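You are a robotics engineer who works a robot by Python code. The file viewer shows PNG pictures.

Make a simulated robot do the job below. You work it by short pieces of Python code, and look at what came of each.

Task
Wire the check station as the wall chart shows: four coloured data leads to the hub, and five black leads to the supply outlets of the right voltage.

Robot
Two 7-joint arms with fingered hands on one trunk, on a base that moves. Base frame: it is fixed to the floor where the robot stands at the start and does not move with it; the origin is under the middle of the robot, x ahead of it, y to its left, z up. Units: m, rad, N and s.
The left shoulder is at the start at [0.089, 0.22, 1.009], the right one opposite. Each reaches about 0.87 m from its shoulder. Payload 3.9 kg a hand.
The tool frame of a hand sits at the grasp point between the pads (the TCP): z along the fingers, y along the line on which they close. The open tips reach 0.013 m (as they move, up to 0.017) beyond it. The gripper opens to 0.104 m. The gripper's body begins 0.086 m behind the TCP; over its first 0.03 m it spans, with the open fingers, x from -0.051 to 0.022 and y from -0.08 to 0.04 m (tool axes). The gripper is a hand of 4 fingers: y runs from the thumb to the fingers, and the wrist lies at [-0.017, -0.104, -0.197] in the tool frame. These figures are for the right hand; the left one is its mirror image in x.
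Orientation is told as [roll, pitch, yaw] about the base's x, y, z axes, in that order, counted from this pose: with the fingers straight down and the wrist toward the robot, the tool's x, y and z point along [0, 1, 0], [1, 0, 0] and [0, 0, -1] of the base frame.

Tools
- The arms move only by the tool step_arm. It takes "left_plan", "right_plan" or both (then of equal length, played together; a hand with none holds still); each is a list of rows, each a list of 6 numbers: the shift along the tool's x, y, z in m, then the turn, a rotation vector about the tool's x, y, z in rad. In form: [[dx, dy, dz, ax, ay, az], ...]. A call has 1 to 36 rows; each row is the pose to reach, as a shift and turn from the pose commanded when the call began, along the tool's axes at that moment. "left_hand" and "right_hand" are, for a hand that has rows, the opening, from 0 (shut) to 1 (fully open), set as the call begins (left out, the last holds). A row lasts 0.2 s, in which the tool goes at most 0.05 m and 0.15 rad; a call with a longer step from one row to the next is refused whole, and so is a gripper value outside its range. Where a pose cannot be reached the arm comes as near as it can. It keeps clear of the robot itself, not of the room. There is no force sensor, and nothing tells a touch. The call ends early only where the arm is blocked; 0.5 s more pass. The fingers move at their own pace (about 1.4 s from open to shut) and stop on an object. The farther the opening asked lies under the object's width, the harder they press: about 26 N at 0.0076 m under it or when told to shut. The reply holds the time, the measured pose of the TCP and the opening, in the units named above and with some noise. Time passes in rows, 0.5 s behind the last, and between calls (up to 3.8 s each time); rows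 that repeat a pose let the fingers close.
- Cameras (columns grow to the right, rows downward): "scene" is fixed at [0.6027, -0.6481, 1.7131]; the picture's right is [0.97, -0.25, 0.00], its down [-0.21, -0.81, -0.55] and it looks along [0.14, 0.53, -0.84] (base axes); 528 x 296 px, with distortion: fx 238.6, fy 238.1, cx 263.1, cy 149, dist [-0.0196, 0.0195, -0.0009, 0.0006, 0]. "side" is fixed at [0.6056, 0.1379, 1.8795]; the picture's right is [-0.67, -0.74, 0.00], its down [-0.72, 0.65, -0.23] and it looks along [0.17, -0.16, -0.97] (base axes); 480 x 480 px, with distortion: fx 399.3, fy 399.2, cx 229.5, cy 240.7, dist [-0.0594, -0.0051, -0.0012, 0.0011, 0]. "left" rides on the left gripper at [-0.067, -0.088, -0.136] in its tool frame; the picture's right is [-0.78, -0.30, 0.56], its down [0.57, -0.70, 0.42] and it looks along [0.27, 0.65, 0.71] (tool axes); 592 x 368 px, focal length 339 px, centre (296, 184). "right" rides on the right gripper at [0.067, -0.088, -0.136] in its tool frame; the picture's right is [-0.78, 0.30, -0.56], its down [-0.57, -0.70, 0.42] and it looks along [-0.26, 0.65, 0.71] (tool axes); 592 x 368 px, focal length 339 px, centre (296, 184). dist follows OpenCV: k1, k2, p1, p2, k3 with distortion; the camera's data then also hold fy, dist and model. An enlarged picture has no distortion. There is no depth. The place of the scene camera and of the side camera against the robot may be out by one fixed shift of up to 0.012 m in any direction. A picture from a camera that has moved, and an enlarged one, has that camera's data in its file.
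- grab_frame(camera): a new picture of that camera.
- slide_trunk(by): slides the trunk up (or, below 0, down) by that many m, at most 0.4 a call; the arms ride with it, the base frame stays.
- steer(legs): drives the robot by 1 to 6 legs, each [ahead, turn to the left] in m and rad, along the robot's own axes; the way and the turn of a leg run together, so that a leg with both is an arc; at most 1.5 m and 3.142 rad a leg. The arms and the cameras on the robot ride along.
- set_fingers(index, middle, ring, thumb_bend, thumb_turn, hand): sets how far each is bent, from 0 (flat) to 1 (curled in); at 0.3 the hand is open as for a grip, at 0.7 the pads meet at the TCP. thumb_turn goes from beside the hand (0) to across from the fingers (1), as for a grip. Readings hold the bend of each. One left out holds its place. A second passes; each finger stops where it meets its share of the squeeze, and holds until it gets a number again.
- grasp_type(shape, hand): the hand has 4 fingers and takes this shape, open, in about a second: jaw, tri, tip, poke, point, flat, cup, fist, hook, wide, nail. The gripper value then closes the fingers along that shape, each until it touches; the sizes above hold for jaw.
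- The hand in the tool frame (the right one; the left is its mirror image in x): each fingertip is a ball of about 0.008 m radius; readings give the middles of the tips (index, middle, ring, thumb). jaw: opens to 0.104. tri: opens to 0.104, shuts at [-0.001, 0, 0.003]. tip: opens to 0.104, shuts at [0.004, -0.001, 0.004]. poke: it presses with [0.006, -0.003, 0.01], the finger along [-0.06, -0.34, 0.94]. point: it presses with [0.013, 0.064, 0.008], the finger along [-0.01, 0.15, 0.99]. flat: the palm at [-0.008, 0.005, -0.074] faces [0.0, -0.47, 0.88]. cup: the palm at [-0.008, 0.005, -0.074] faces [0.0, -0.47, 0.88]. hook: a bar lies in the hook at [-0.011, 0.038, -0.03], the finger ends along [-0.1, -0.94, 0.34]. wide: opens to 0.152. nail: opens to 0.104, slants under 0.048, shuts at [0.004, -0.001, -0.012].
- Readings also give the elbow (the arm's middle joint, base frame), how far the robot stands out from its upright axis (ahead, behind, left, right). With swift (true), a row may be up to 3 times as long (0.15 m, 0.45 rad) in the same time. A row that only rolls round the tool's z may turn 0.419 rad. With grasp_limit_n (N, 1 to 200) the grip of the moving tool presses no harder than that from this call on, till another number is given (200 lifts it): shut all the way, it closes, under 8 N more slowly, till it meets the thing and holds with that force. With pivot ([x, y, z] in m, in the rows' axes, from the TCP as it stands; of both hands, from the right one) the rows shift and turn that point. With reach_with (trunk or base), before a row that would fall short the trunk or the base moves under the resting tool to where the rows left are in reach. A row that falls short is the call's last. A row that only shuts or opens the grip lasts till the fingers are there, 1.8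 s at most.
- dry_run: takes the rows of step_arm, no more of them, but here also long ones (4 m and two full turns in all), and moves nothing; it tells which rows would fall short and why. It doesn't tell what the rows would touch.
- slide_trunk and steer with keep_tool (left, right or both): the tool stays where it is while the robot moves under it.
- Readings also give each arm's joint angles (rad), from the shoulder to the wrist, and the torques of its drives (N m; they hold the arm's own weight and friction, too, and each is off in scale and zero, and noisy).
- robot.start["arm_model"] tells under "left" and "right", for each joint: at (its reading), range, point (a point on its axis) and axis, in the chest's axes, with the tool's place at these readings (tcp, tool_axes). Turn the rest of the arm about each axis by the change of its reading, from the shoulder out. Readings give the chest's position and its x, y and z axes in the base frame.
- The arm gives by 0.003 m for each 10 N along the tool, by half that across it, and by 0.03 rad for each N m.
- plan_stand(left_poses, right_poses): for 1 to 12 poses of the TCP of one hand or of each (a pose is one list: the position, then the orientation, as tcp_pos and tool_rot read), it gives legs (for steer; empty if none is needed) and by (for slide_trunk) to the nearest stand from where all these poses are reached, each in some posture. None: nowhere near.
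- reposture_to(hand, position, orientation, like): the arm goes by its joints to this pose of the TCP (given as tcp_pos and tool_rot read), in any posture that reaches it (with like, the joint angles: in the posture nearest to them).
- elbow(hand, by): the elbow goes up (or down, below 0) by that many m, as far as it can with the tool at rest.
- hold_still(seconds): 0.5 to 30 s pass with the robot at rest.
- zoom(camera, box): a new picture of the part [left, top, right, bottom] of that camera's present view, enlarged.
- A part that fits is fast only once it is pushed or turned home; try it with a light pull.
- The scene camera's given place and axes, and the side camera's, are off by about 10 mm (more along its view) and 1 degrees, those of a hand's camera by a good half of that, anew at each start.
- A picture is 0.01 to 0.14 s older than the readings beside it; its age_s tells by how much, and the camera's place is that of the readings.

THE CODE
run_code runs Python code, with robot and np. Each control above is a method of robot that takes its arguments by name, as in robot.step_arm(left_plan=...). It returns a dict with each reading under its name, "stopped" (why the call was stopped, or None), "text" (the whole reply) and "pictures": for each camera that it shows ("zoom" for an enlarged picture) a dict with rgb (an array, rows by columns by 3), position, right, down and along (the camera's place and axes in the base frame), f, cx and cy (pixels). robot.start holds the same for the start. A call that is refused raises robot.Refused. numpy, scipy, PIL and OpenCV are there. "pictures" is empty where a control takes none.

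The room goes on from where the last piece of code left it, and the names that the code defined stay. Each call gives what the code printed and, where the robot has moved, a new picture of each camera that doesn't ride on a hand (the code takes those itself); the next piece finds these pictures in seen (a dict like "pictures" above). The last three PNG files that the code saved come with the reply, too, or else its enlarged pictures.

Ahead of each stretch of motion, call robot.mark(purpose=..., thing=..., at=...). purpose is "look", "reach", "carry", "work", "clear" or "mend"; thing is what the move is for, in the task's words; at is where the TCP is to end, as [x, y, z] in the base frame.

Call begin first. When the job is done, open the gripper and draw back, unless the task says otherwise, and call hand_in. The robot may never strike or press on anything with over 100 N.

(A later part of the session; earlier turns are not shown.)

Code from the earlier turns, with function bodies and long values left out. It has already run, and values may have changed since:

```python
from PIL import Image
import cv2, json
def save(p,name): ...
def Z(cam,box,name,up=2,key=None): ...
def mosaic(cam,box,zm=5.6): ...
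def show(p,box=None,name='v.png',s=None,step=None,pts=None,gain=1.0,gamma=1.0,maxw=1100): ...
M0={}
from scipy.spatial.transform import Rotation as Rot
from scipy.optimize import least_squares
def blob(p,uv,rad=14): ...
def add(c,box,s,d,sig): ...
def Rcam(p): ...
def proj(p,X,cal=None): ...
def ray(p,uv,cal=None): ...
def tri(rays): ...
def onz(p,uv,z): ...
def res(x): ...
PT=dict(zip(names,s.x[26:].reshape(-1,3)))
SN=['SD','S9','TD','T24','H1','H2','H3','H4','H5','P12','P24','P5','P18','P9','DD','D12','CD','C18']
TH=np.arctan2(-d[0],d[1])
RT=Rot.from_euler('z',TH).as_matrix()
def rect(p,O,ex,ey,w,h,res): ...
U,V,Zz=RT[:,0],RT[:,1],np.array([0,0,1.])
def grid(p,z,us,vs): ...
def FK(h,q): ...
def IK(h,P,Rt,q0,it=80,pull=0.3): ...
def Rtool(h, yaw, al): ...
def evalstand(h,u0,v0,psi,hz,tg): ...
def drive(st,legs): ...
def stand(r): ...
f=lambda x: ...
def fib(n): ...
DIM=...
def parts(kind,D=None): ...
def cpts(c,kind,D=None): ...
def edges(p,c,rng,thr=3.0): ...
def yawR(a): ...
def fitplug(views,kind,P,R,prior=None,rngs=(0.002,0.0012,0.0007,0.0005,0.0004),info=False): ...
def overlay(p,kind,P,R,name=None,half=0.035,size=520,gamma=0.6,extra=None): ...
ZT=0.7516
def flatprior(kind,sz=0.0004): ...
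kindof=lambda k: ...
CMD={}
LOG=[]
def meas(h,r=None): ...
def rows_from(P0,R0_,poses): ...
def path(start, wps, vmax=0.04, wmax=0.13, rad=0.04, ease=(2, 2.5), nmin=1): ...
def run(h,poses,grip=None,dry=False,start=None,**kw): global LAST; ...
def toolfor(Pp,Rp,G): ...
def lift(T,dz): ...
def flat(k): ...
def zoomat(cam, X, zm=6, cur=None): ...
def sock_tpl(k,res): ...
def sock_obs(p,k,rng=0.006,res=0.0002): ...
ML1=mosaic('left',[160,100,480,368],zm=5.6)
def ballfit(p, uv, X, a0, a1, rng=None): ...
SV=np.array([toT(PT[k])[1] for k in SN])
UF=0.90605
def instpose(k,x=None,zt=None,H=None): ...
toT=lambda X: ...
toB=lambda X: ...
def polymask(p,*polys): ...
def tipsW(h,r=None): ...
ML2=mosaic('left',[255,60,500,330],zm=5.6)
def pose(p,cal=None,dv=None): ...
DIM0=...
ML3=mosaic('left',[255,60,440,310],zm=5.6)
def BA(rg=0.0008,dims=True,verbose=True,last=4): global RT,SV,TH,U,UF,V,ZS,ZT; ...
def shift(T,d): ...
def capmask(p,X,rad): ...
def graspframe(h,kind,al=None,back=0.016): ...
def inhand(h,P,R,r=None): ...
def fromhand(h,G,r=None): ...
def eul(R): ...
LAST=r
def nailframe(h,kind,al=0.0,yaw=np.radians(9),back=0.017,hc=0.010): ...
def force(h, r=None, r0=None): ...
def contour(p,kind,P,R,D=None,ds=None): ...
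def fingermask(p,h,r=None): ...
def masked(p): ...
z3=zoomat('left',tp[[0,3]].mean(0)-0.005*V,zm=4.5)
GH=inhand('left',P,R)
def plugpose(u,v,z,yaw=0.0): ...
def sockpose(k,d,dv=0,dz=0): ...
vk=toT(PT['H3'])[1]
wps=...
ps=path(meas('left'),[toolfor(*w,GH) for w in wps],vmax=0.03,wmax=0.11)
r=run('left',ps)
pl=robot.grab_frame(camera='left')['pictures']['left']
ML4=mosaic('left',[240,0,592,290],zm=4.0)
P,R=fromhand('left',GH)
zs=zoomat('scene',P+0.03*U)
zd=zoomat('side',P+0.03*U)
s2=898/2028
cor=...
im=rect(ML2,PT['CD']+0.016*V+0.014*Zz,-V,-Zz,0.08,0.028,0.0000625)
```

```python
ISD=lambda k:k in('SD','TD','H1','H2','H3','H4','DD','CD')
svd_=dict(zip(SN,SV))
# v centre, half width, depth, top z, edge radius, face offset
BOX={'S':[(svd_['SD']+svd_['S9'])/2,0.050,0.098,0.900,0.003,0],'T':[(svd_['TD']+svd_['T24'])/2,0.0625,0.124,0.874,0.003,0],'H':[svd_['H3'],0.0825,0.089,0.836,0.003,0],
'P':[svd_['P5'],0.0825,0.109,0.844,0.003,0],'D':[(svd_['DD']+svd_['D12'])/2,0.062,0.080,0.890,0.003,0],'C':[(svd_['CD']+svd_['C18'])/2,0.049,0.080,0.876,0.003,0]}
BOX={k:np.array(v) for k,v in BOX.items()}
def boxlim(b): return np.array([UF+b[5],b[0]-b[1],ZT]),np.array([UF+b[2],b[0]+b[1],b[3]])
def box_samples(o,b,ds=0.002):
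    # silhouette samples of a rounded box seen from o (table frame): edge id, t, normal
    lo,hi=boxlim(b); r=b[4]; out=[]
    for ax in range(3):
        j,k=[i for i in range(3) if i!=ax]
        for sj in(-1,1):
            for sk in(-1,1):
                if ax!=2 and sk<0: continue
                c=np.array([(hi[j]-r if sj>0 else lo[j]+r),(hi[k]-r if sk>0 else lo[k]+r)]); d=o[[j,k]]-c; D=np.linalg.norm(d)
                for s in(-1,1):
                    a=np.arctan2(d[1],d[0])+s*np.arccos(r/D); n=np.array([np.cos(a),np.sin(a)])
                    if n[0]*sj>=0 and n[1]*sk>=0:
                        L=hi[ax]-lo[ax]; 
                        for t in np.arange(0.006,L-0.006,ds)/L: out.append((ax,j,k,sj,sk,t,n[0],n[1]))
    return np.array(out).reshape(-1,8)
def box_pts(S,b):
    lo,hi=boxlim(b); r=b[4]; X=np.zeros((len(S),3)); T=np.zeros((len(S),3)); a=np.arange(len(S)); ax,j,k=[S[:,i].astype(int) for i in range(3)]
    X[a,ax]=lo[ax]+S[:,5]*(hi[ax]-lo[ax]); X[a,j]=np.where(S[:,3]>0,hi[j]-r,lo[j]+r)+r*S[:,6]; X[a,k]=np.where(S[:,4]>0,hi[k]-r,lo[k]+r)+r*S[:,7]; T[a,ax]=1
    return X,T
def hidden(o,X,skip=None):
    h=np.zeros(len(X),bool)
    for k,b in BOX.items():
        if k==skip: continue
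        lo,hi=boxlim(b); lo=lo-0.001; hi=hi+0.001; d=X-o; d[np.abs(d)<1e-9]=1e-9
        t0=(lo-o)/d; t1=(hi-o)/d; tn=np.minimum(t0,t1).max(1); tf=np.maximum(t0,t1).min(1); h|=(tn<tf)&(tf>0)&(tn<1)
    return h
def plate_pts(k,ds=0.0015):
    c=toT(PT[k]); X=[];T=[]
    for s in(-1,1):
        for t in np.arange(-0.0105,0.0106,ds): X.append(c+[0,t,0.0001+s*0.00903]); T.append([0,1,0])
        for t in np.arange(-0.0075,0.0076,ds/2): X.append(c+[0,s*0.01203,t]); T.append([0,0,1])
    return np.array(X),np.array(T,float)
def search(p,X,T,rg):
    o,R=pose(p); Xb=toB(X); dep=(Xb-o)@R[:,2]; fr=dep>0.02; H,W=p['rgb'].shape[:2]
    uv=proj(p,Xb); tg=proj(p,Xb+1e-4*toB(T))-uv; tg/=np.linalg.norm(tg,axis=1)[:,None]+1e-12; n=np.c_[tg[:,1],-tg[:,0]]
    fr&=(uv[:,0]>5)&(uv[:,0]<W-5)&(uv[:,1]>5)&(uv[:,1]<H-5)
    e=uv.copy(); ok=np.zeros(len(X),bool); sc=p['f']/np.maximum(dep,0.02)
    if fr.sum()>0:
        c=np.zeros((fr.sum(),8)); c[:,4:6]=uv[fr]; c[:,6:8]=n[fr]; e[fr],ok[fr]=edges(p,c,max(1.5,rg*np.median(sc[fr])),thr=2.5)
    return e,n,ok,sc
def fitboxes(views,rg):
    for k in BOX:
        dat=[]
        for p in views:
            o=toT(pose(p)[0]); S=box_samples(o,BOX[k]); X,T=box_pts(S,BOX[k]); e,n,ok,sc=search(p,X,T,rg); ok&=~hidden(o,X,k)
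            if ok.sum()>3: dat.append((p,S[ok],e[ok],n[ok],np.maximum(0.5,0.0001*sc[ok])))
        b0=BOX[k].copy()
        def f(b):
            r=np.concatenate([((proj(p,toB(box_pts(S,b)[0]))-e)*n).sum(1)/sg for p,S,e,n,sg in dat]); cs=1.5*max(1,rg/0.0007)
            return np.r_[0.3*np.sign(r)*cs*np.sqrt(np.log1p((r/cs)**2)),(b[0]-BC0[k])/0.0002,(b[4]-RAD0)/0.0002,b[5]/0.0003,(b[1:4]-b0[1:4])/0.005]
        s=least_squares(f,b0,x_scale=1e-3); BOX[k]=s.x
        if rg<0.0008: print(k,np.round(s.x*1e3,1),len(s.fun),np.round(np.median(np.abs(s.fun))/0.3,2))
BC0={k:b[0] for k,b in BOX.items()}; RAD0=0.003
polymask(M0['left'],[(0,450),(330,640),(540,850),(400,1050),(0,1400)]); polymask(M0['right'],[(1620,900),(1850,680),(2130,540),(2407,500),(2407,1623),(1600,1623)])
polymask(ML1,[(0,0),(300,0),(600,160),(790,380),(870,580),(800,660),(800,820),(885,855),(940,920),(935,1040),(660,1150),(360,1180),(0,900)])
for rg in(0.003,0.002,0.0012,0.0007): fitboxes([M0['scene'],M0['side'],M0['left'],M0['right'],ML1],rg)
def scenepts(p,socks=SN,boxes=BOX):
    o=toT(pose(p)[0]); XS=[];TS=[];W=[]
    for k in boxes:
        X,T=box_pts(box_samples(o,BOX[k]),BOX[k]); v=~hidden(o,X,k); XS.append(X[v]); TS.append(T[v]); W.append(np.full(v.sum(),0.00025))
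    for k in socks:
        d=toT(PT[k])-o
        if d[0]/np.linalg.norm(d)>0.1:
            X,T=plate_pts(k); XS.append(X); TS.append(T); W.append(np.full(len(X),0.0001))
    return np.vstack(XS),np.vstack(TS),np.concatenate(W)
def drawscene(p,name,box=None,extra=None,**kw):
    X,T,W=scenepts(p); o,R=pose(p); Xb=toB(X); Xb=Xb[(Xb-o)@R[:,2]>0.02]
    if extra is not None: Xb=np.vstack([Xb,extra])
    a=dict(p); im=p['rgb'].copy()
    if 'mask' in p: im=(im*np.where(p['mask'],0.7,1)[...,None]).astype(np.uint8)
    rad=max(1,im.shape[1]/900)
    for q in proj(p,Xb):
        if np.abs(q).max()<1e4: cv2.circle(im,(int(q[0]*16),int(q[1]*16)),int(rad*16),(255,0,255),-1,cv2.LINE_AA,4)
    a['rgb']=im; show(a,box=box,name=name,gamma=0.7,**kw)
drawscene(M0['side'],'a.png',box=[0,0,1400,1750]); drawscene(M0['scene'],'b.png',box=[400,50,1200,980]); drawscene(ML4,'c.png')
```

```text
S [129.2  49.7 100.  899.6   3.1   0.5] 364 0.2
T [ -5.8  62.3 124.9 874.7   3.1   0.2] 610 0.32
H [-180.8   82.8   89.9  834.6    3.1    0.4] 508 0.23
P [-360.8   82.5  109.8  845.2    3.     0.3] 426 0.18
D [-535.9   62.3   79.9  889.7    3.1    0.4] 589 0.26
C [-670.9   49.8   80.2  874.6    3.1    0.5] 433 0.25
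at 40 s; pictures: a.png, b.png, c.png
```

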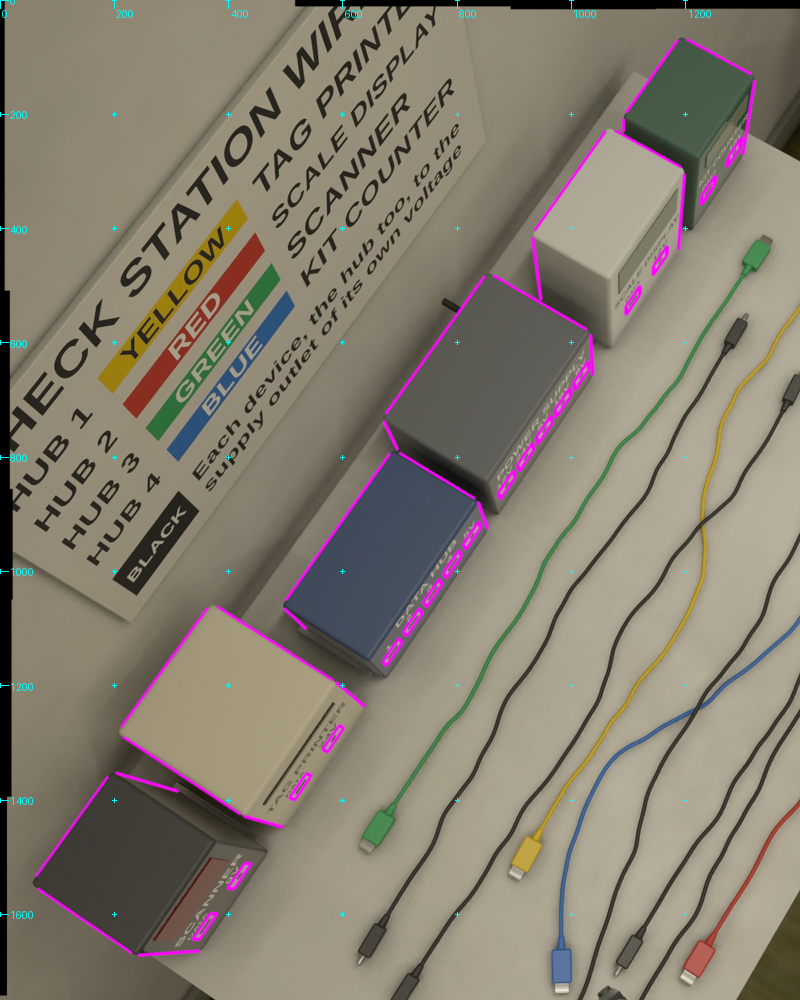

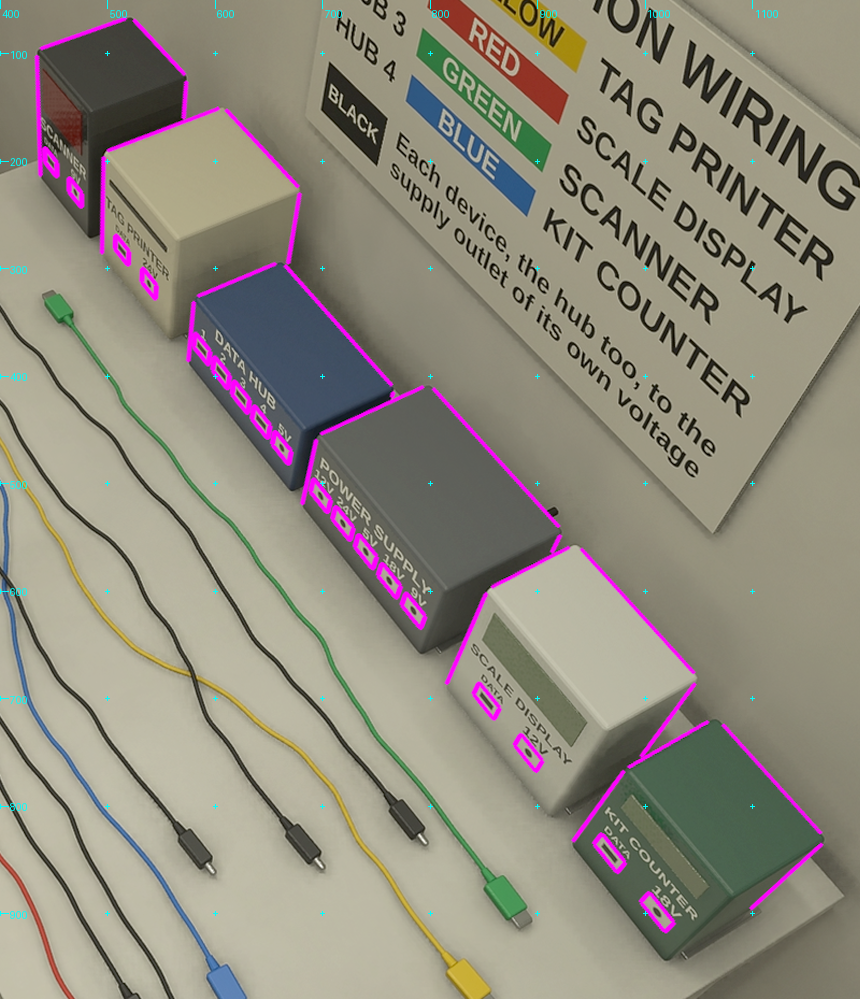

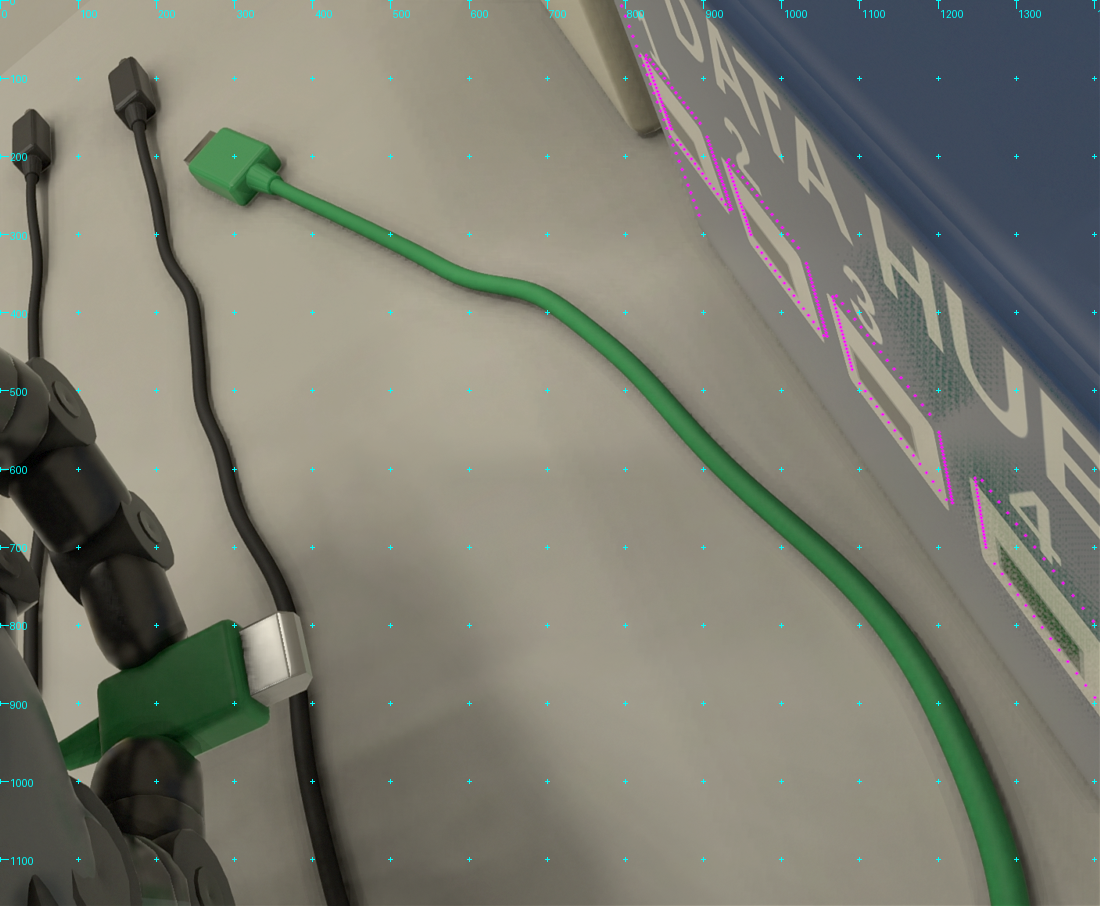

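```python
for k,v in dict(S=(0.05,0.100,0.900),T=(0.0625,0.125,0.875),H=(0.0825,0.09,0.835),P=(0.0825,0.11,0.845),D=(0.0625,0.08,0.89),C=(0.05,0.08,0.875)).items():
    BOX[k][1:4]=np.array(v)+[-0.0001,0,-0.0002]; BOX[k][4]=0.003; BOX[k][5]=0.0003
SLOC=np.array([0.0012]*3+[0.003]*3)
def locate(p,socks=SN,boxes=None,rngs=(0.0012,0.0008,0.0005,0.0004),coarse=True,verbose=True):
    boxes=boxes or BOX; dv=p.get('dv',np.zeros(6)).copy(); p['dv']=dv
    def pj(X,dv):
        o,R=pose(p,dv=dv); q=(X-o)@R; return np.array([p['cx'],p['cy']])+p['f']*q[...,:2]/q[...,2:3]
    if coarse:
        o=pose(p)[0]; ob=[]
        for k in socks:
            d=PT[k]-o; g=(d@U)/np.linalg.norm(d)
            if g<0.1 or d@pose(p)[1][:,2]<0.03 or np.linalg.norm(d)>0.6: continue
            uv,q=sock_obs(p,k,rng=0.009)
            if q>0.6 and not('mask' in p and p['mask'][int(np.clip(uv[1],0,p['mask'].shape[0]-1)),int(np.clip(uv[0],0,p['mask'].shape[1]-1))]): ob.append((PT[k],uv,p['f']/np.linalg.norm(d),k,q))
        if ob:
            s=least_squares(lambda x:np.r_[np.concatenate([(pj(X,x)-uv)/(0.0002*sc) for X,uv,sc,_,_ in ob]),x/SLOC],dv,x_scale=1e-3,loss='soft_l1'); p['dv']=s.x
            if verbose: print(' coarse',[(o_[3],round(o_[4],2)) for o_ in ob],np.round(s.x*1e3,1))
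    for rg in rngs:
        X,T,W=scenepts(p,socks,boxes); e,n,ok,sc=search(p,X,T,rg); Xb=toB(X[ok]); e,n,sg=e[ok],n[ok],np.maximum(0.5,(W*sc)[ok]); cs=1.5*max(1,rg/0.0006)
        def f(x):
            r=((pj(Xb,x)-e)*n).sum(1)/sg; return np.r_[0.4*np.sign(r)*cs*np.sqrt(np.log1p((r/cs)**2)),x/SLOC]
        s=least_squares(f,p['dv'],x_scale=1e-3,max_nfev=30); p['dv']=s.x
    p['cov']=np.linalg.inv(s.jac.T@s.jac)
    if verbose: print(' locate n',ok.sum(),'med %.2f'%(np.median(np.abs(s.fun[:-6]))/0.4 if ok.sum() else -1),'dv',np.round(s.x*1e3,1),'sd',np.round(np.sqrt(np.diag(p['cov']))*1e3,1))
def camcorr(p):
    # rigid map from 'as read' coordinates to true coordinates for this picture
    o0,Ra=pose(p,dv=np.zeros(6)); o1,Rb=pose(p); Rc=Rb@Ra.T; return o1-Rc@o0,Rc
def heldfit(p,h,kind,G,sig=0.003,rngs=(0.002,0.0012,0.0007,0.0005,0.0004),r=None):
    t,Rc=camcorr(p); P,R=fromhand(h,G,r); P=t+Rc@P; R=Rc@R; P0=P.copy(); Ra=R.copy()
    P,R,inf=fitplug([p],kind,P,R,prior=lambda P,R:np.r_[(P-P0)/sig,Rot.from_matrix(Ra.T@R).as_rotvec()/0.15],rngs=rngs,info=True)
    Gn=inhand(h,Rc.T@(P-t),Rc.T@R,r)
    print(' plug true',toT(P),eul(R),'n',inf['n'],'inl %.2f'%inf['inl'],'sd',np.round(inf['sd']*1e3,1),'| shift in hand',np.round((Gn[0]-G[0])@G[1]*1e3,1),np.round(Rot.from_matrix(G[1].T@Gn[1]).as_rotvec(degrees=True),1),'| read->true',np.round(toT(P-Rc.T@(P-t))*1e3,1))
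    return P,R,Gn
fingermask(ML4,'left'); locate(ML4,socks=['H1','H2','H3','H4'])
P,R,G2=heldfit(ML4,'left','d',GH)
zp=zoomat('left',P-0.008*U,zm=5); fingermask(zp,'left'); zp['dv']=ML4['dv']; P,R,G2=heldfit(zp,'left','d',G2)
drawscene(ML4,'a.png',box=[750,0,1410,950]); overlay(zp,'d',P,R,half=0.025,size=800,name='b.png'); print(toT(PT['H3']))
```

```text
coarse [('H1', 0.93), ('H2', 0.98), ('H3', 0.98), ('H4', 0.94)] [ 0.7 -0.3 -0.4 -0.9  0.5 -0.5]
 locate n 278 med 0.13 dv [ 0.9 -0.7  0.5 -1.9 -0.2 -0.5] sd [0.5 0.3 0.4 1.8 1.8 1.6]
 plug true [ 0.8157 -0.1822  0.7912] [-6.4  1.6  5.8] n 63 inl 0.86 sd [ 0.5  0.4  0.7 16.2  9.7  9.3] | shift in hand [-0.1  0.3  0.6] [-6.7  0.8  5.6] | read->true [ 0.7  0.5 -0.7]
 plug true [ 0.8166 -0.1829  0.7928] [-3.2 -0.3  5.9] n 65 inl 0.71 sd [ 0.5  0.5  0.8 21.2 11.2  9.3] | shift in hand [ 0.7 -0.9  1.5] [ 3.2 -1.9 -0.1] | read->true [ 0.7  0.5 -0.7]
[ 0.9053 -0.1808  0.79  ]
at 40 s; pictures: a.png, b.png
```

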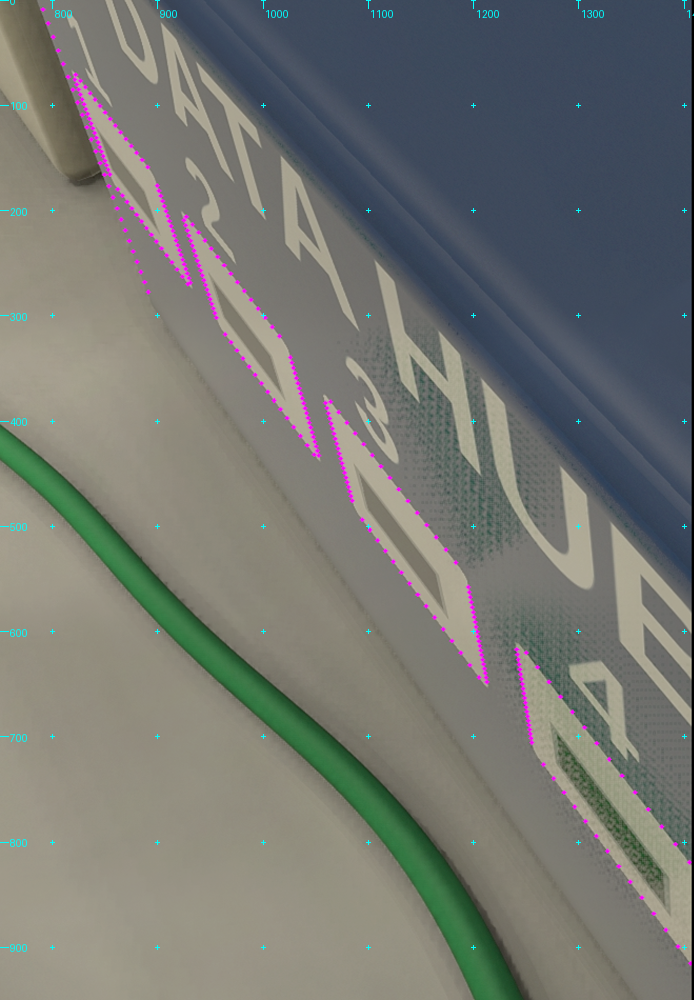

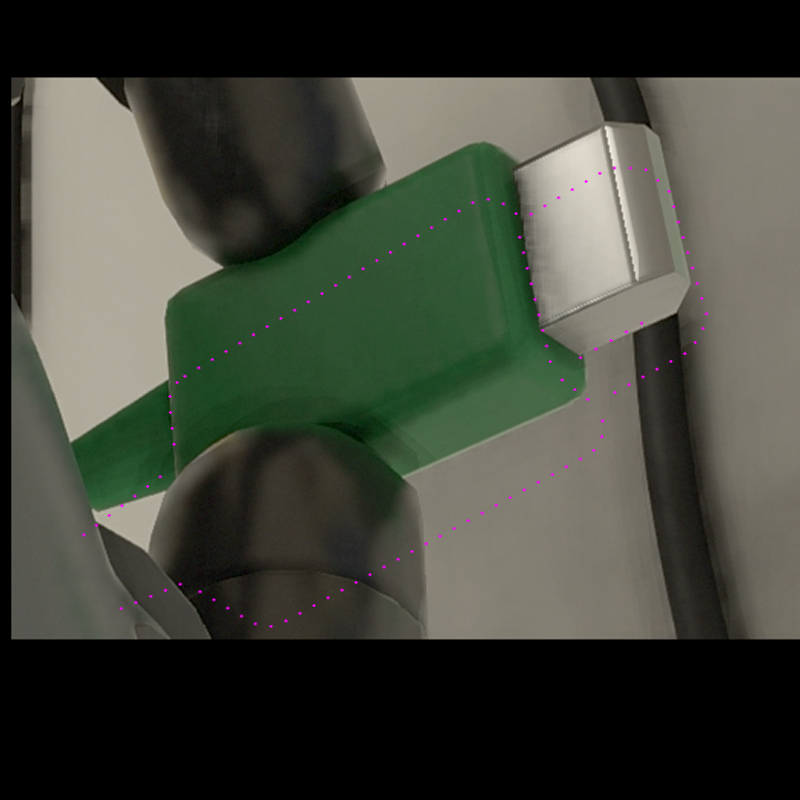

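```python
def coarse(p,kind,P,R,sh=0.005,yaws=(-12,-6,0,6,12),pitches=(-14,-7,0,7,14),top=3):
    o,Rc=pose(p); sc=p['f']/np.linalg.norm(P-o); k=max(1,sc*0.0004)   # work at 0.4 mm per pixel
    im=cv2.GaussianBlur(p['rgb'].astype(np.float32),(0,0),0.8*k); H,W=im.shape[:2]
    im=cv2.warpAffine(im,np.array([[1/k,0,0],[0,1/k,0]]),(int(W/k),int(H/k))); im=np.sqrt(im)
    gx=cv2.Sobel(im,cv2.CV_32F,1,0); gy=cv2.Sobel(im,cv2.CV_32F,0,1)
    if 'mask' in p:
        m=cv2.warpAffine(p['mask'].astype(np.float32),np.array([[1/k,0,0],[0,1/k,0]]),(int(W/k),int(H/k)))>0.3; gx[m]=0; gy[m]=0
    n=int(sh*sc/k); d=np.arange(-n,n+1); res=[]; piv=P-0.016*R[:,0]
    for ya in yaws:
        for pi in pitches:
            Rn=R@Rot.from_euler('zy',[ya,pi],degrees=True).as_matrix(); Pn=piv+0.016*Rn[:,0]; c,_=contour(p,kind,Pn,Rn,ds=0.001*sc)
            x=np.clip(np.round(c[:,4]/k).astype(int)[:,None,None]+d[None,None,:],0,im.shape[1]-1); y=np.clip(np.round(c[:,5]/k).astype(int)[:,None,None]+d[None,:,None],0,im.shape[0]-1)
            a=np.linalg.norm(gx[y,x]*c[:,6,None,None,None]+gy[y,x]*c[:,7,None,None,None],axis=3); b=np.linalg.norm(-gx[y,x]*c[:,7,None,None,None]+gy[y,x]*c[:,6,None,None,None],axis=3)
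            s=np.clip(a-1.5*b,0,5).mean(0); j,i=np.unravel_index(s.argmax(),s.shape); dep=(Pn-o)@Rc[:,2]
            res.append((s.max(),Pn+(Rc[:,0]*d[i]+Rc[:,1]*d[j])*k*dep/p['f'],Rn))
    res.sort(key=lambda a:-a[0]); return res[:top]
def heldfit(p,h,kind,G,sig=0.003,r=None,search=True,verbose=True):
    t,Rc=camcorr(p); P,R=fromhand(h,G,r); P=t+Rc@P; R=Rc@R; P0=P-0.016*R[:,0]; Ra=R.copy(); best=None
    for s,Pi,Ri in (coarse(p,kind,P,R) if search else [(0,P,R)]):
        Pn,Rn,inf=fitplug([p],kind,Pi,Ri,prior=lambda P,R:np.r_[(P-0.016*R[:,0]-P0)/sig,Rot.from_matrix(Ra.T@R).as_rotvec()/0.15],rngs=(0.0012,0.0008,0.0005,0.0004,0.0004),info=True)
        if best is None or inf['n']*inf['inl']>best[2]['n']*best[2]['inl']: best=(Pn,Rn,inf)
    P,R,inf=best; Gn=inhand(h,Rc.T@(P-t),Rc.T@R,r)
    if verbose: print(' plug true',toT(P),eul(R),'n',inf['n'],'/',inf['tot'],'inl %.2f'%inf['inl'],'sd',np.round(inf['sd']*1e3,1),'| shift in hand',np.round((Gn[0]-G[0])@G[1]*1e3,1),np.round(Rot.from_matrix(G[1].T@Gn[1]).as_rotvec(degrees=True),1),'| read->true',np.round(toT(P-Rc.T@(P-t))*1e3,1))
    return P,R,Gn
P,R,G2=heldfit(zp,'left','d',GH)
def norm(p,box=(-0.10,0.0,0.16,0.2),s=2000):
    a=s/p['f']; M=np.array([[a,0,-(p['cx']*a+box[0]*s)],[0,a,-(p['cy']*a+box[1]*s)]]); return cv2.warpAffine(p['rgb'],M,(int((box[2]-box[0])*s),int((box[3]-box[1])*s)))
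Image.fromarray((255*(np.hstack([norm(z3),norm(zp)])/255.)**0.6).astype(np.uint8)).save('a.png')
overlay(zp,'d',P,R,half=0.025,size=800,name='b.png'); print((tipsW('left')[[0,3]]-fromhand('left',G2)[0])@fromhand('left',G2)[1]*1e3)
for p_,r_ in((z3,LOG[-2]),(zp,LOG[-1])): print(inhand('left',p_['position'],Rcam(p_),r_))
```

```text
plug true [ 0.8154 -0.1776  0.7908] [0.4 1.1 0.9] n 158 / 233 inl 0.89 sd [ 0.3  0.2  0.4 11.1  6.7  4.9] | shift in hand [-0.4  4.9  0.1] [0.2 0.7 0.6] | read->true [ 0.7  0.5 -0.7]
[[-14.8295  11.3761   5.4478]
 [-16.028  -18.6827   3.8561]]
(array([-0.0662, -0.0899, -0.1369]), array([[-0.7753,  0.5731,  0.2655],
       [-0.2971, -0.7019,  0.6473],
       [ 0.5573,  0.423 ,  0.7145]]))
(array([-0.067 , -0.0867, -0.1389]), array([[-0.7758,  0.5733,  0.2635],
       [-0.2974, -0.7006,  0.6487],
       [ 0.5565,  0.4249,  0.714 ]]))
at 40 s; pictures: a.png, b.png
```

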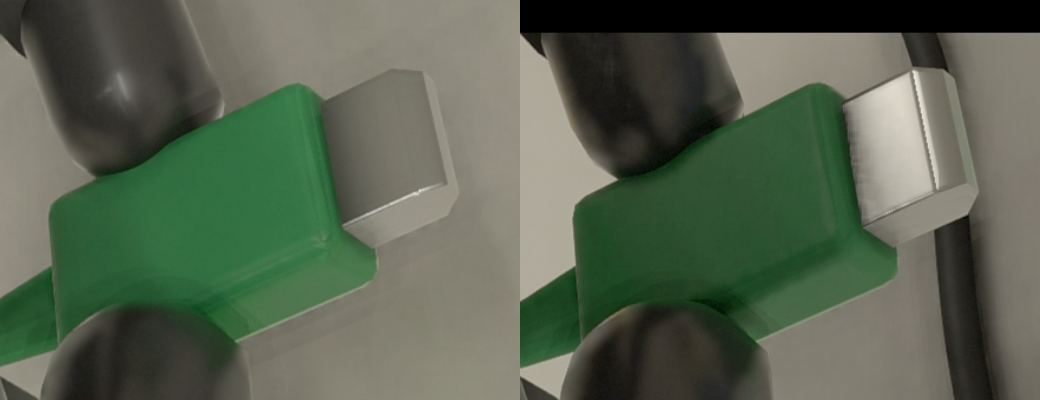

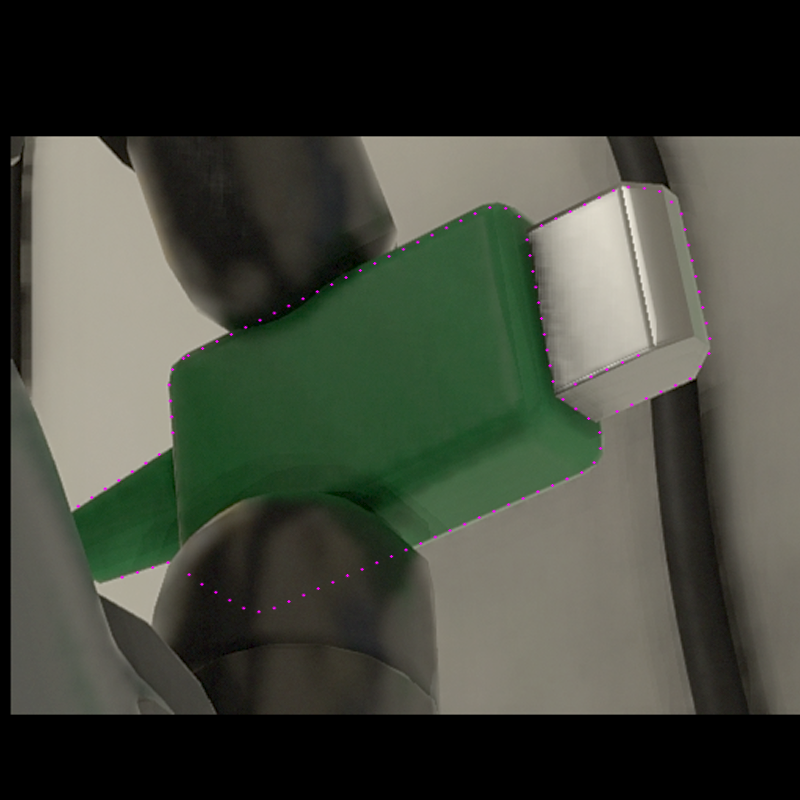

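```python
g=robot.grab_frame(camera='left'); print(g.keys()); print(g['text'])
print({k:v for k,v in g['pictures']['left'].items() if k!='rgb'})
for h in('left','right'): print(h,inhand(h,robot.start['pictures'][h]['position'],Rcam(robot.start['pictures'][h]),robot.start))
print('cmd',toT(CMD['left'][0]),'reply',toT(meas('left')[0]))
CT={h:inhand(h,robot.start['pictures'][h]['position'],Rcam(robot.start['pictures'][h]),robot.start) for h in('left','right')}
def toolof(p):
    h=p['cam']; R=Rcam(p)@CT[h][1].T; return p['position']-R@CT[h][0],R
for nm,p_,i in(('ML1',ML1,0),('ML2',ML2,1),('ML3',ML3,2),('z3',z3,-2),('ML4',ML4,-1),('zp',zp,-1)):
    a=toolof(p_); b=meas('left',LOG[i]); print(nm,np.round(toT(a[0]-b[0])*1e3,1),np.round(toT(Rot.from_matrix(a[1]@b[1].T).as_rotvec())*1e3,1))
a=toolof(zp); print('cam vs cmd',np.round(toT(a[0]-CMD['left'][0])*1e3,1),np.round(toT(Rot.from_matrix(a[1]@CMD['left'][1].T).as_rotvec())*1e3,1))
```

```text
dict_keys(['stopped', 'text', 'taken', 'pictures'])
taken
{'position': array([ 0.917 , -0.0152,  0.9161]), 'right': array([ 0.8057,  0.1248, -0.579 ]), 'down': array([-0.2031, -0.8601, -0.468 ]), 'along': array([-0.5564,  0.4946, -0.6676]), 'f': 339.4, 'cx': 296.0, 'cy': 184.0, 'age_s': 0.055}
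left (array([-0.0668, -0.0895, -0.1369]), array([[-0.7758,  0.5723,  0.2658],
       [-0.2962, -0.7022,  0.6475],
       [ 0.5571,  0.4236,  0.7143]]))
right (array([ 0.0673, -0.0895, -0.1368]), array([[-0.7774, -0.5711, -0.2635],
       [ 0.2966, -0.7023,  0.6471],
       [-0.5547,  0.4249,  0.7154]]))
cmd [ 0.794  -0.177   0.7821] reply [ 0.7938 -0.1792  0.7837]
ML1 [1.1 0.8 0.6] [-0.5 -1.9 -0.7]
ML2 [ 1.4 -0.1  2.1] [-0.9 -0.2  0.7]
ML3 [2.  0.1 2.2] [-1.1 -2.9 -1.3]
z3 [-0.4  0.6 -0. ] [ 0.4  0.5 -0.9]
ML4 [-0.1  3.   2.2] [ 1.1 -0.8 -2.3]
zp [-0.1  3.   2.2] [ 1.1 -0.8 -2.3]
cam vs cmd [-0.3  0.7  3.7] [6.9 6.6 1.6]
at 40 s; pictures: none, as the robot has not moved
```

```python
TOOL={}
def refresh(h):
    p=robot.grab_frame(camera=h)['pictures'][h]; p['cam']=h; TOOL[h]=toolof(p); return p
def meas(h,r=None):
    if r is not None and r is not LAST and 'tool' in r: return r['tool']
    return TOOL[h]
def run(h,poses,grip=None,dry=False,start=None,**kw):
    global LAST
    P0,Ra=start or meas(h); rows=rows_from(P0,Ra,poses); a={h+'_plan':rows}
    if dry: return robot.dry_run(**a)
    if grip is not None: a[h+'_hand']=float(grip)
    r=robot.step_arm(**a,**kw); LAST=r; CMD[h]=poses[-1]; LOG.append(r); r['pic']=refresh(h); r['tool']=TOOL[h]
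    P,R=meas(h); print('[%s] rows %d stopped %s t %.1f err(uvz) mm %s rot mrad %s w %.4f q %s'%(h,len(rows),r['stopped'],r['clock'],np.round(toT(P-poses[-1][0])*1e3,1),np.round(toT(Rot.from_matrix(R@poses[-1][1].T).as_rotvec())*1e3),r[h+'_width'],np.round(r[h+'_joint angles'],2)))
    return r
refresh('left'); refresh('right')
def fitdims(kind,items,rg=0.0005):
    dat=[]
    for p,P,R in items:
        c,sc=contour(p,kind,P,R); e,ok=edges(p,c,max(1.5,rg*sc)); dat.append((p,c[ok],e[ok],max(0.5,0.00008*sc)))
    x0=np.r_[DIM[kind],np.concatenate([[P[0],P[1],np.arctan2(R[1,0],R[0,0])] for p,P,R in items])]
    def f(x):
        r=[]
        for (p,c,e,sg),a in zip(dat,x[12:].reshape(-1,3)):
            d=((proj(p,np.array([a[0],a[1],ZT+x[2]/2])+cpts(c,kind,x[:12])@yawR(a[2]).T)-e)*c[:,6:8]).sum(1)/sg; r.append(0.4*np.sign(d)*1.5*np.sqrt(np.log1p((d/1.5)**2)))
        return np.r_[np.concatenate(r),(x[:12]-DIM0[kind])/0.0004]
    s=least_squares(f,x0,x_scale=1e-3,max_nfev=20); DIM[kind]=s.x[:12]; print(kind,np.round(s.x[:12]*1e3,2),np.median(np.abs(s.fun))/0.4)
    return [(p,np.array([a[0],a[1],ZT+s.x[2]/2]),yawR(a[2])) for (p,_,_),a in zip(items,s.x[12:].reshape(-1,3))]
for p_ in(ML1,ML2,ML3): locate(p_,socks=['CD','C18'],boxes={'C':0},coarse=False,rngs=(0.0006,0.0004))
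it=[(p_,*instpose('GR')) for p_ in(ML1,ML2,ML3)]+[(ML1,*instpose('YR'))]+[(M0['left'],*instpose(k)) for k in('RL','BL','YL')]
DIM0['d']=np.array([28,17,9,2,9,12,4.5,10,3.7,2.7,2,0.8])*1e-3
for rg in(0.0008,0.0005,0.0004): it=fitdims('d',it,rg)
for p_,P,R in it[:4]:
    P2,R2,inf=fitplug([p_],'d',P,R,rngs=(0.0005,0.0004),info=True); print(np.round(toT(P2-P)*1e3,2),eul(R2),np.round(inf['sd']*1e3,1))
overlay(it[1][0],'d',*it[1][1:],half=0.024,size=1000,name='a.png')
P,R,G2=heldfit(zp,'left','d',G2); P,R,G3=heldfit(ML4,'left','d',G2)
```

```text
locate n 190 med 0.41 dv [ 0.3 -0.  -0.1  1.4  1.5 -0.3] sd [0.5 0.5 0.3 2.2 2.3 1.2]
 locate n 190 med 0.43 dv [-0.2  0.2  0.6  0.4 -0.4  0.4] sd [0.5 0.5 0.3 2.4 2.3 1.3]
 locate n 173 med 0.29 dv [-0.3  0.9 -0.8  0.3 -0.9  0.6] sd [0.5 0.5 0.3 2.4 2.3 1.3]
d [27.88 16.9   9.26  2.17  8.84 11.55  5.27  9.99  3.72  2.65  1.86  0.76] 0.33083967512999624
d [27.91 16.92  9.21  2.18  8.84 11.56  5.28 10.    3.72  2.66  1.89  0.79] 0.3224688383783637
d [27.91 16.91  9.24  2.19  8.85 11.59  5.27 10.    3.74  2.67  1.91  0.78] 0.2871081076413427
[-0.28  0.03  0.68] [ -1.3  -0.1 -89.9] [ 0.2  0.1  0.6 13.8 27.  11.2]
[-0.15  0.01  0.29] [ -0.6  -0.4 -89.8] [ 0.2  0.1  0.5 13.6 18.8  9.9]
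[-0.2   0.02  0.4 ] [ -0.5  -0.  -89.7] [ 0.2  0.1  0.5 13.3 18.9  9.9]
[ 0.06 -0.06 -0.42] [  0.4   0.5 -84.4] [ 0.1  0.1  0.4 15.8 11.8  1.8]
 plug true [ 0.8146 -0.1765  0.7892] [3.3 1.6 1.1] n 142 / 231 inl 0.89 sd [ 0.3  0.2  0.5 12.9  8.   5.1] | shift in hand [-0.6 -1.9 -3.8] [2.8 0.5 0.3] | read->true [ 0.7  0.5 -0.7]
 plug true [ 0.8146 -0.1765  0.7891] [3.6 1.5 1. ] n 147 / 233 inl 0.88 sd [ 0.3  0.2  0.4 12.1  7.9  5.1] | shift in hand [-0.   0.1 -0.1] [ 0.3 -0.1 -0. ] | read->true [ 0.7  0.5 -0.7]
at 40 s; pictures: a.png
```

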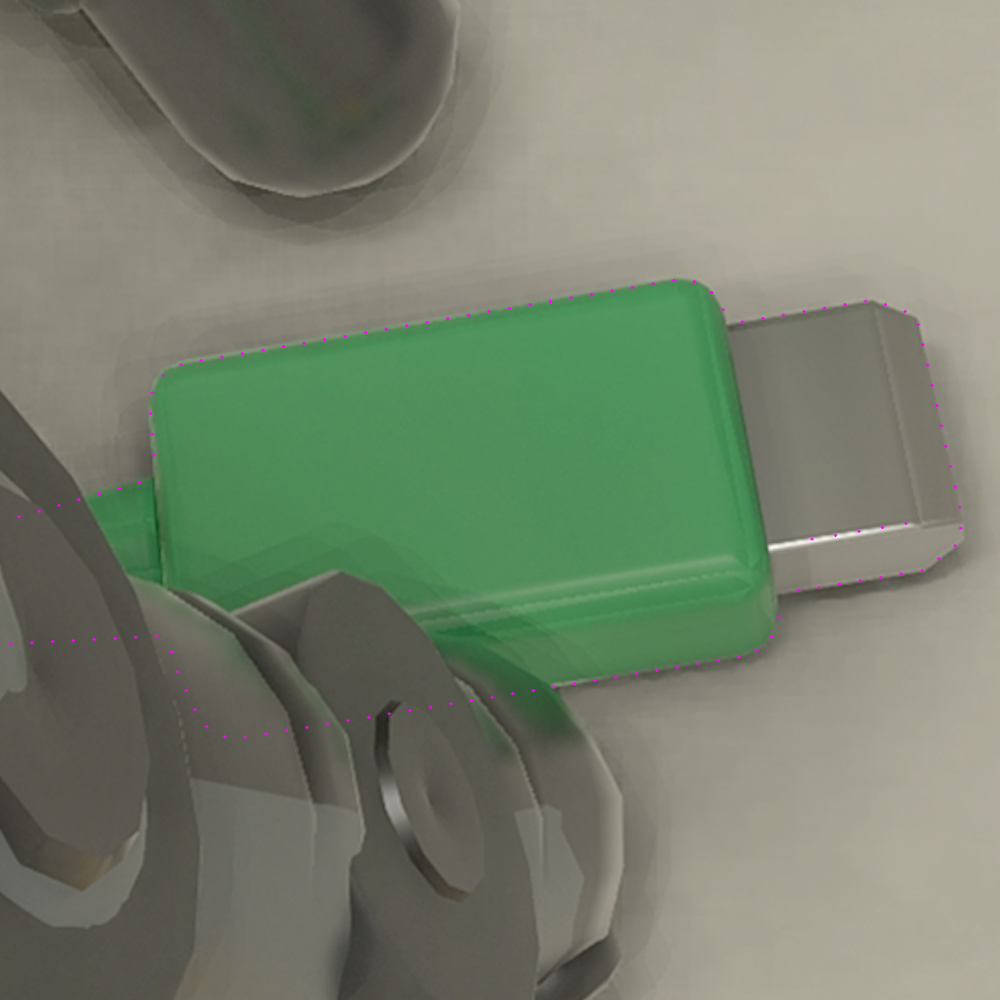

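```python
_c0=contour
def contour(p,kind,P,R,D=None,ds=None):
    c,sc=_c0(p,kind,P,R,D,ds)
    if kind=='d' and len(c)>12:
        oc=(pose(p)[0]-P)@R
        if sc>6000 and abs(oc[1])>0.3*abs(oc[2]) and oc[2]>0: c=c[:-10]
    return c,sc
for name,D in(('round',[28,17,9,2.1,9,12,4.5,10,3.7,2.7,2,0.8]),('old',[27.8,17,8.9,2,9,11.9,4.5,10,3.7,2.7,1.9,0.8]),('r1.8',[28,17,9,2.3,8.8,12,4.5,10,3.7,2.7,2,0.8])):
    DIM['d']=np.array(D)*1e-3; print(name)
    for p_,P,R in it[:4]:
        P=P.copy(); P[2]=ZT+0.0045
        P2,R2,inf=fitplug([p_],'d',P,R,rngs=(0.0006,0.0005,0.0004),info=True); print('  ',np.round(toT(P2-P)*1e3,2),eul(R2),round(inf['med'],2),round(inf['inl'],2))
    heldfit(zp,'left','d',G2,search=False); heldfit(z3,'left','d',G2,search=False,r={'tool':toolof(z3)})
DIM['d']=np.array([28,17,9,2.1,9,12,4.5,10,3.7,2.7,2,0.8])*1e-3
P,R,G2=heldfit(zp,'left','d',G2,search=False)
overlay(zp,'d',P,R,half=0.02,size=1100,name='a.png'); overlay(ML2,'d',*fitplug([ML2],'d',*it[1][1:],rngs=(0.0006,0.0004)),half=0.022,size=1100,name='b.png');
```

```text
round
   [0.03 0.11 0.06] [ -2.6  -0.6 -90. ] 0.17 0.99
   [-0.16  0.11  0.47] [ -2.4  -1.5 -90.4] 0.26 1.0
   [-0.01  0.1   0.17] [ -0.8  -0.9 -90.2] 0.31 1.0
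   [ 0.24 -0.22 -1.4 ] [  2.2   1.2 -84.3] 0.33 0.97
 plug true [ 0.8157 -0.1779  0.7914] [ 3.  -0.4 -0. ] n 149 / 222 inl 0.91 sd [ 0.3  0.2  0.4 16.2  7.   4.5] | shift in hand [ 1.  -1.3  2.3] [-0.3 -2.  -1. ] | read->true [ 0.7  0.5 -0.7]
 plug true [ 0.8341 -0.6418  0.7862] [  0.1  -0.6 -98.8] n 159 / 221 inl 0.99 sd [ 0.3  0.2  0.4 18.2  6.3  4.7] | shift in hand [ 0.9 -1.3  2.3] [ 0.2 -1.  -0.7] | read->true [0. 0. 0.]
old
   [-0.43  0.17  1.15] [  5.6  -0.4 -89.9] 0.28 1.0
   [-0.59  0.17  1.33] [ -3.7  -1.7 -90.5] 0.36 1.0
   [-0.57  0.16  1.29] [ -3.   -1.6 -90.5] 0.36 0.99
   [ 0.06  0.01 -0.24] [  2.6   1.8 -84.2] 0.26 0.98
 plug true [ 0.8153 -0.1775  0.7906] [1.4 1.  0.7] n 143 / 221 inl 0.90 sd [ 0.3  0.2  0.4 16.6  7.2  5.1] | shift in hand [ 0.6 -0.9  1.5] [-1.8 -0.7 -0.3] | read->true [ 0.7  0.5 -0.7]
 plug true [ 0.834  -0.6418  0.7864] [ -0.4  -0.2 -98.4] n 158 / 222 inl 0.92 sd [ 0.3  0.2  0.4 17.7  6.5  4.9] | shift in hand [ 0.9 -1.4  2.4] [-0.4 -0.5 -0.4] | read->true [0. 0. 0.]
r1.8
   [-0.64  0.    1.79] [ -4.7  -0.  -89.9] 0.31 1.0
   [-0.55 -0.01  1.28] [ -2.3  -1.  -90.2] 0.27 1.0
   [-0.33 -0.04  0.81] [  0.1  -0.1 -89.8] 0.43 1.0
   [-0.13 -0.09  0.25] [ -1.6  -0.9 -84.8] 0.35 0.99
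 plug true [ 0.8165 -0.1789  0.7927] [ 2.8 -0.7 -0.3] n 147 / 219 inl 0.93 sd [ 0.3  0.2  0.4 17.4  6.7  4.5] | shift in hand [ 1.8 -2.2  3.8] [-0.5 -2.4 -1.2] | read->true [ 0.7  0.5 -0.7]
 plug true [ 0.8331 -0.6424  0.7876] [ -0.3  -0.9 -99. ] n 161 / 221 inl 1.00 sd [ 0.2  0.2  0.4 16.3  6.   4.4] | shift in hand [ 1.6 -2.2  3.7] [-0.2 -1.2 -0.9] | read->true [0. 0. 0.]
 plug true [ 0.8157 -0.1779  0.7914] [ 3.  -0.4 -0. ] n 149 / 222 inl 0.91 sd [ 0.3  0.2  0.4 16.2  7.   4.5] | shift in hand [ 1.  -1.3  2.3] [-0.3 -2.  -1. ] | read->true [ 0.7  0.5 -0.7]
at 40 s; pictures: a.png, b.png
```

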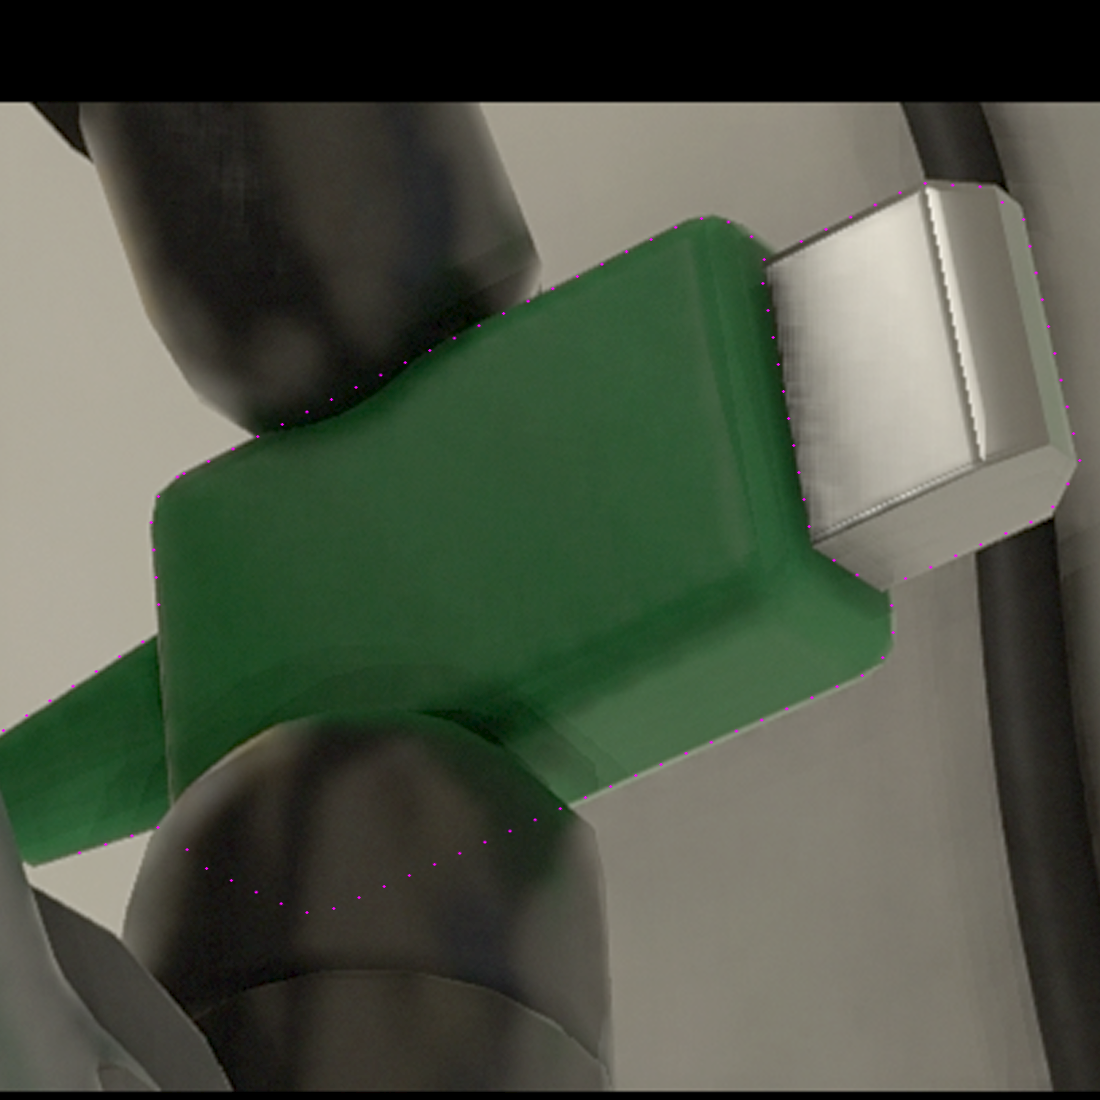

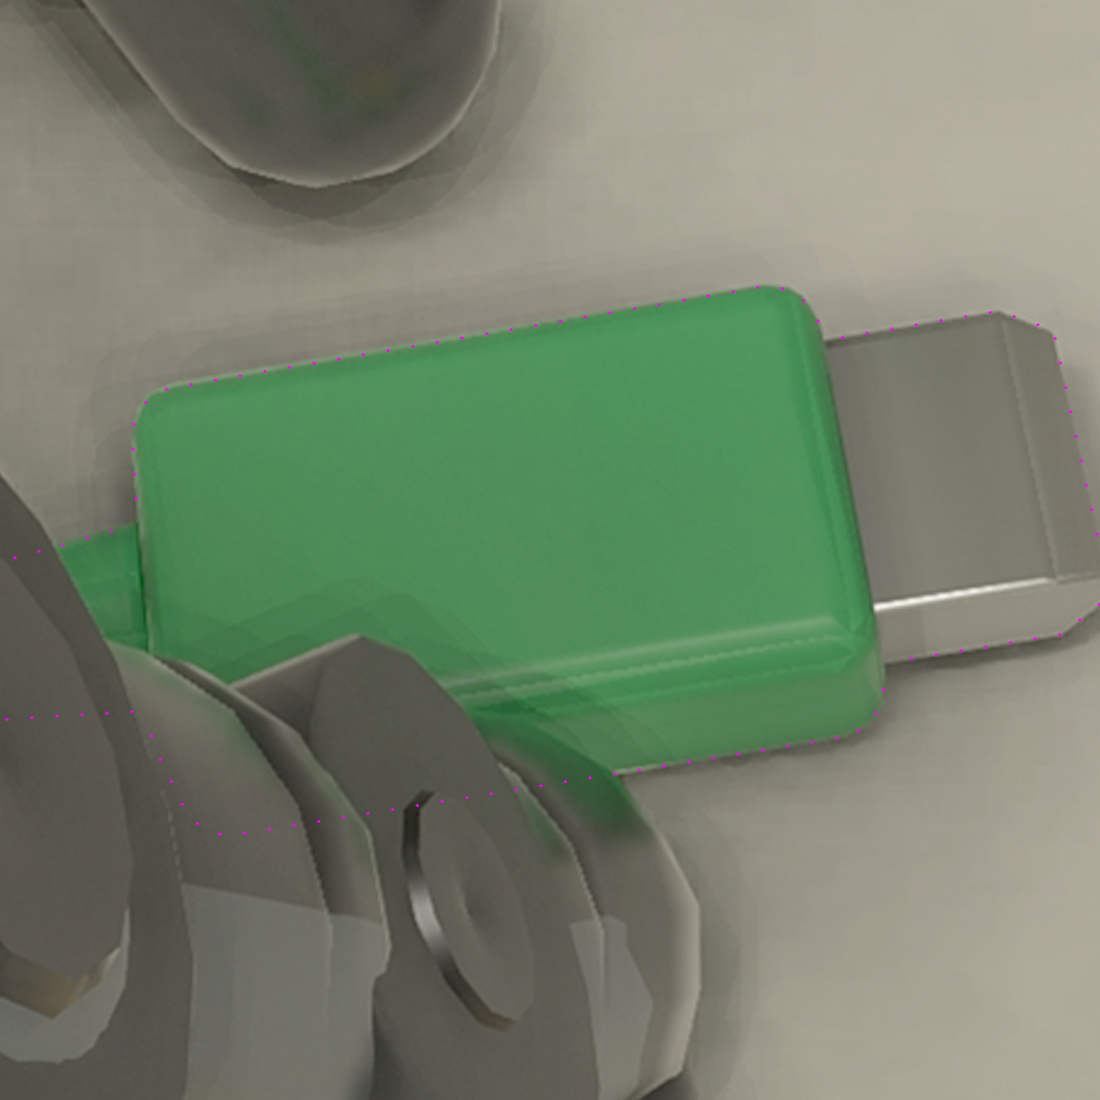

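```python
def goto_plug(h,p,Pnow,Rnow,targets,**kw):
    # move the held plug from its true pose to true target poses; returns tool poses as read
    t,Rc=camcorr(p); Pr,Rr=Rc.T@(Pnow-t),Rc.T@Rnow; G=inhand(h,Pr,Rr)
    return [toolfor(Rc.T@(Pt-t),Rc.T@Rt,G) for Pt,Rt in targets]
R=R@Rot.from_euler('x',-0.8,degrees=True).as_matrix()
w=goto_plug('left',zp,P,R,[sockpose('H3',0.06),sockpose('H3',0.028)])
r=run('left',path(meas('left'),w,vmax=0.02),grip=0,grasp_limit_n=8); print(r['left_fingertips'])
ML5=mosaic('left',[200,0,592,368],zm=2.5); fingermask(ML5,'left'); 
drawscene(ML5,'a.png')
```

```text
[left] rows 6 stopped None t 41.4 err(uvz) mm [-3.2 -0.1 -0.4] rot mrad [ 2. -1. -3.] w 0.0113 q [ 0.26  1.06 -0.49  1.17  0.64 -1.64  2.25]
[[-0.0083, 0.0116, -0.0129], [0.0104, -0.0022, -0.0566], [0.0303, -0.0051, -0.0646], [-0.0003, -0.0161, -0.013]]
at 41 s; pictures: scene, side, a.png
```

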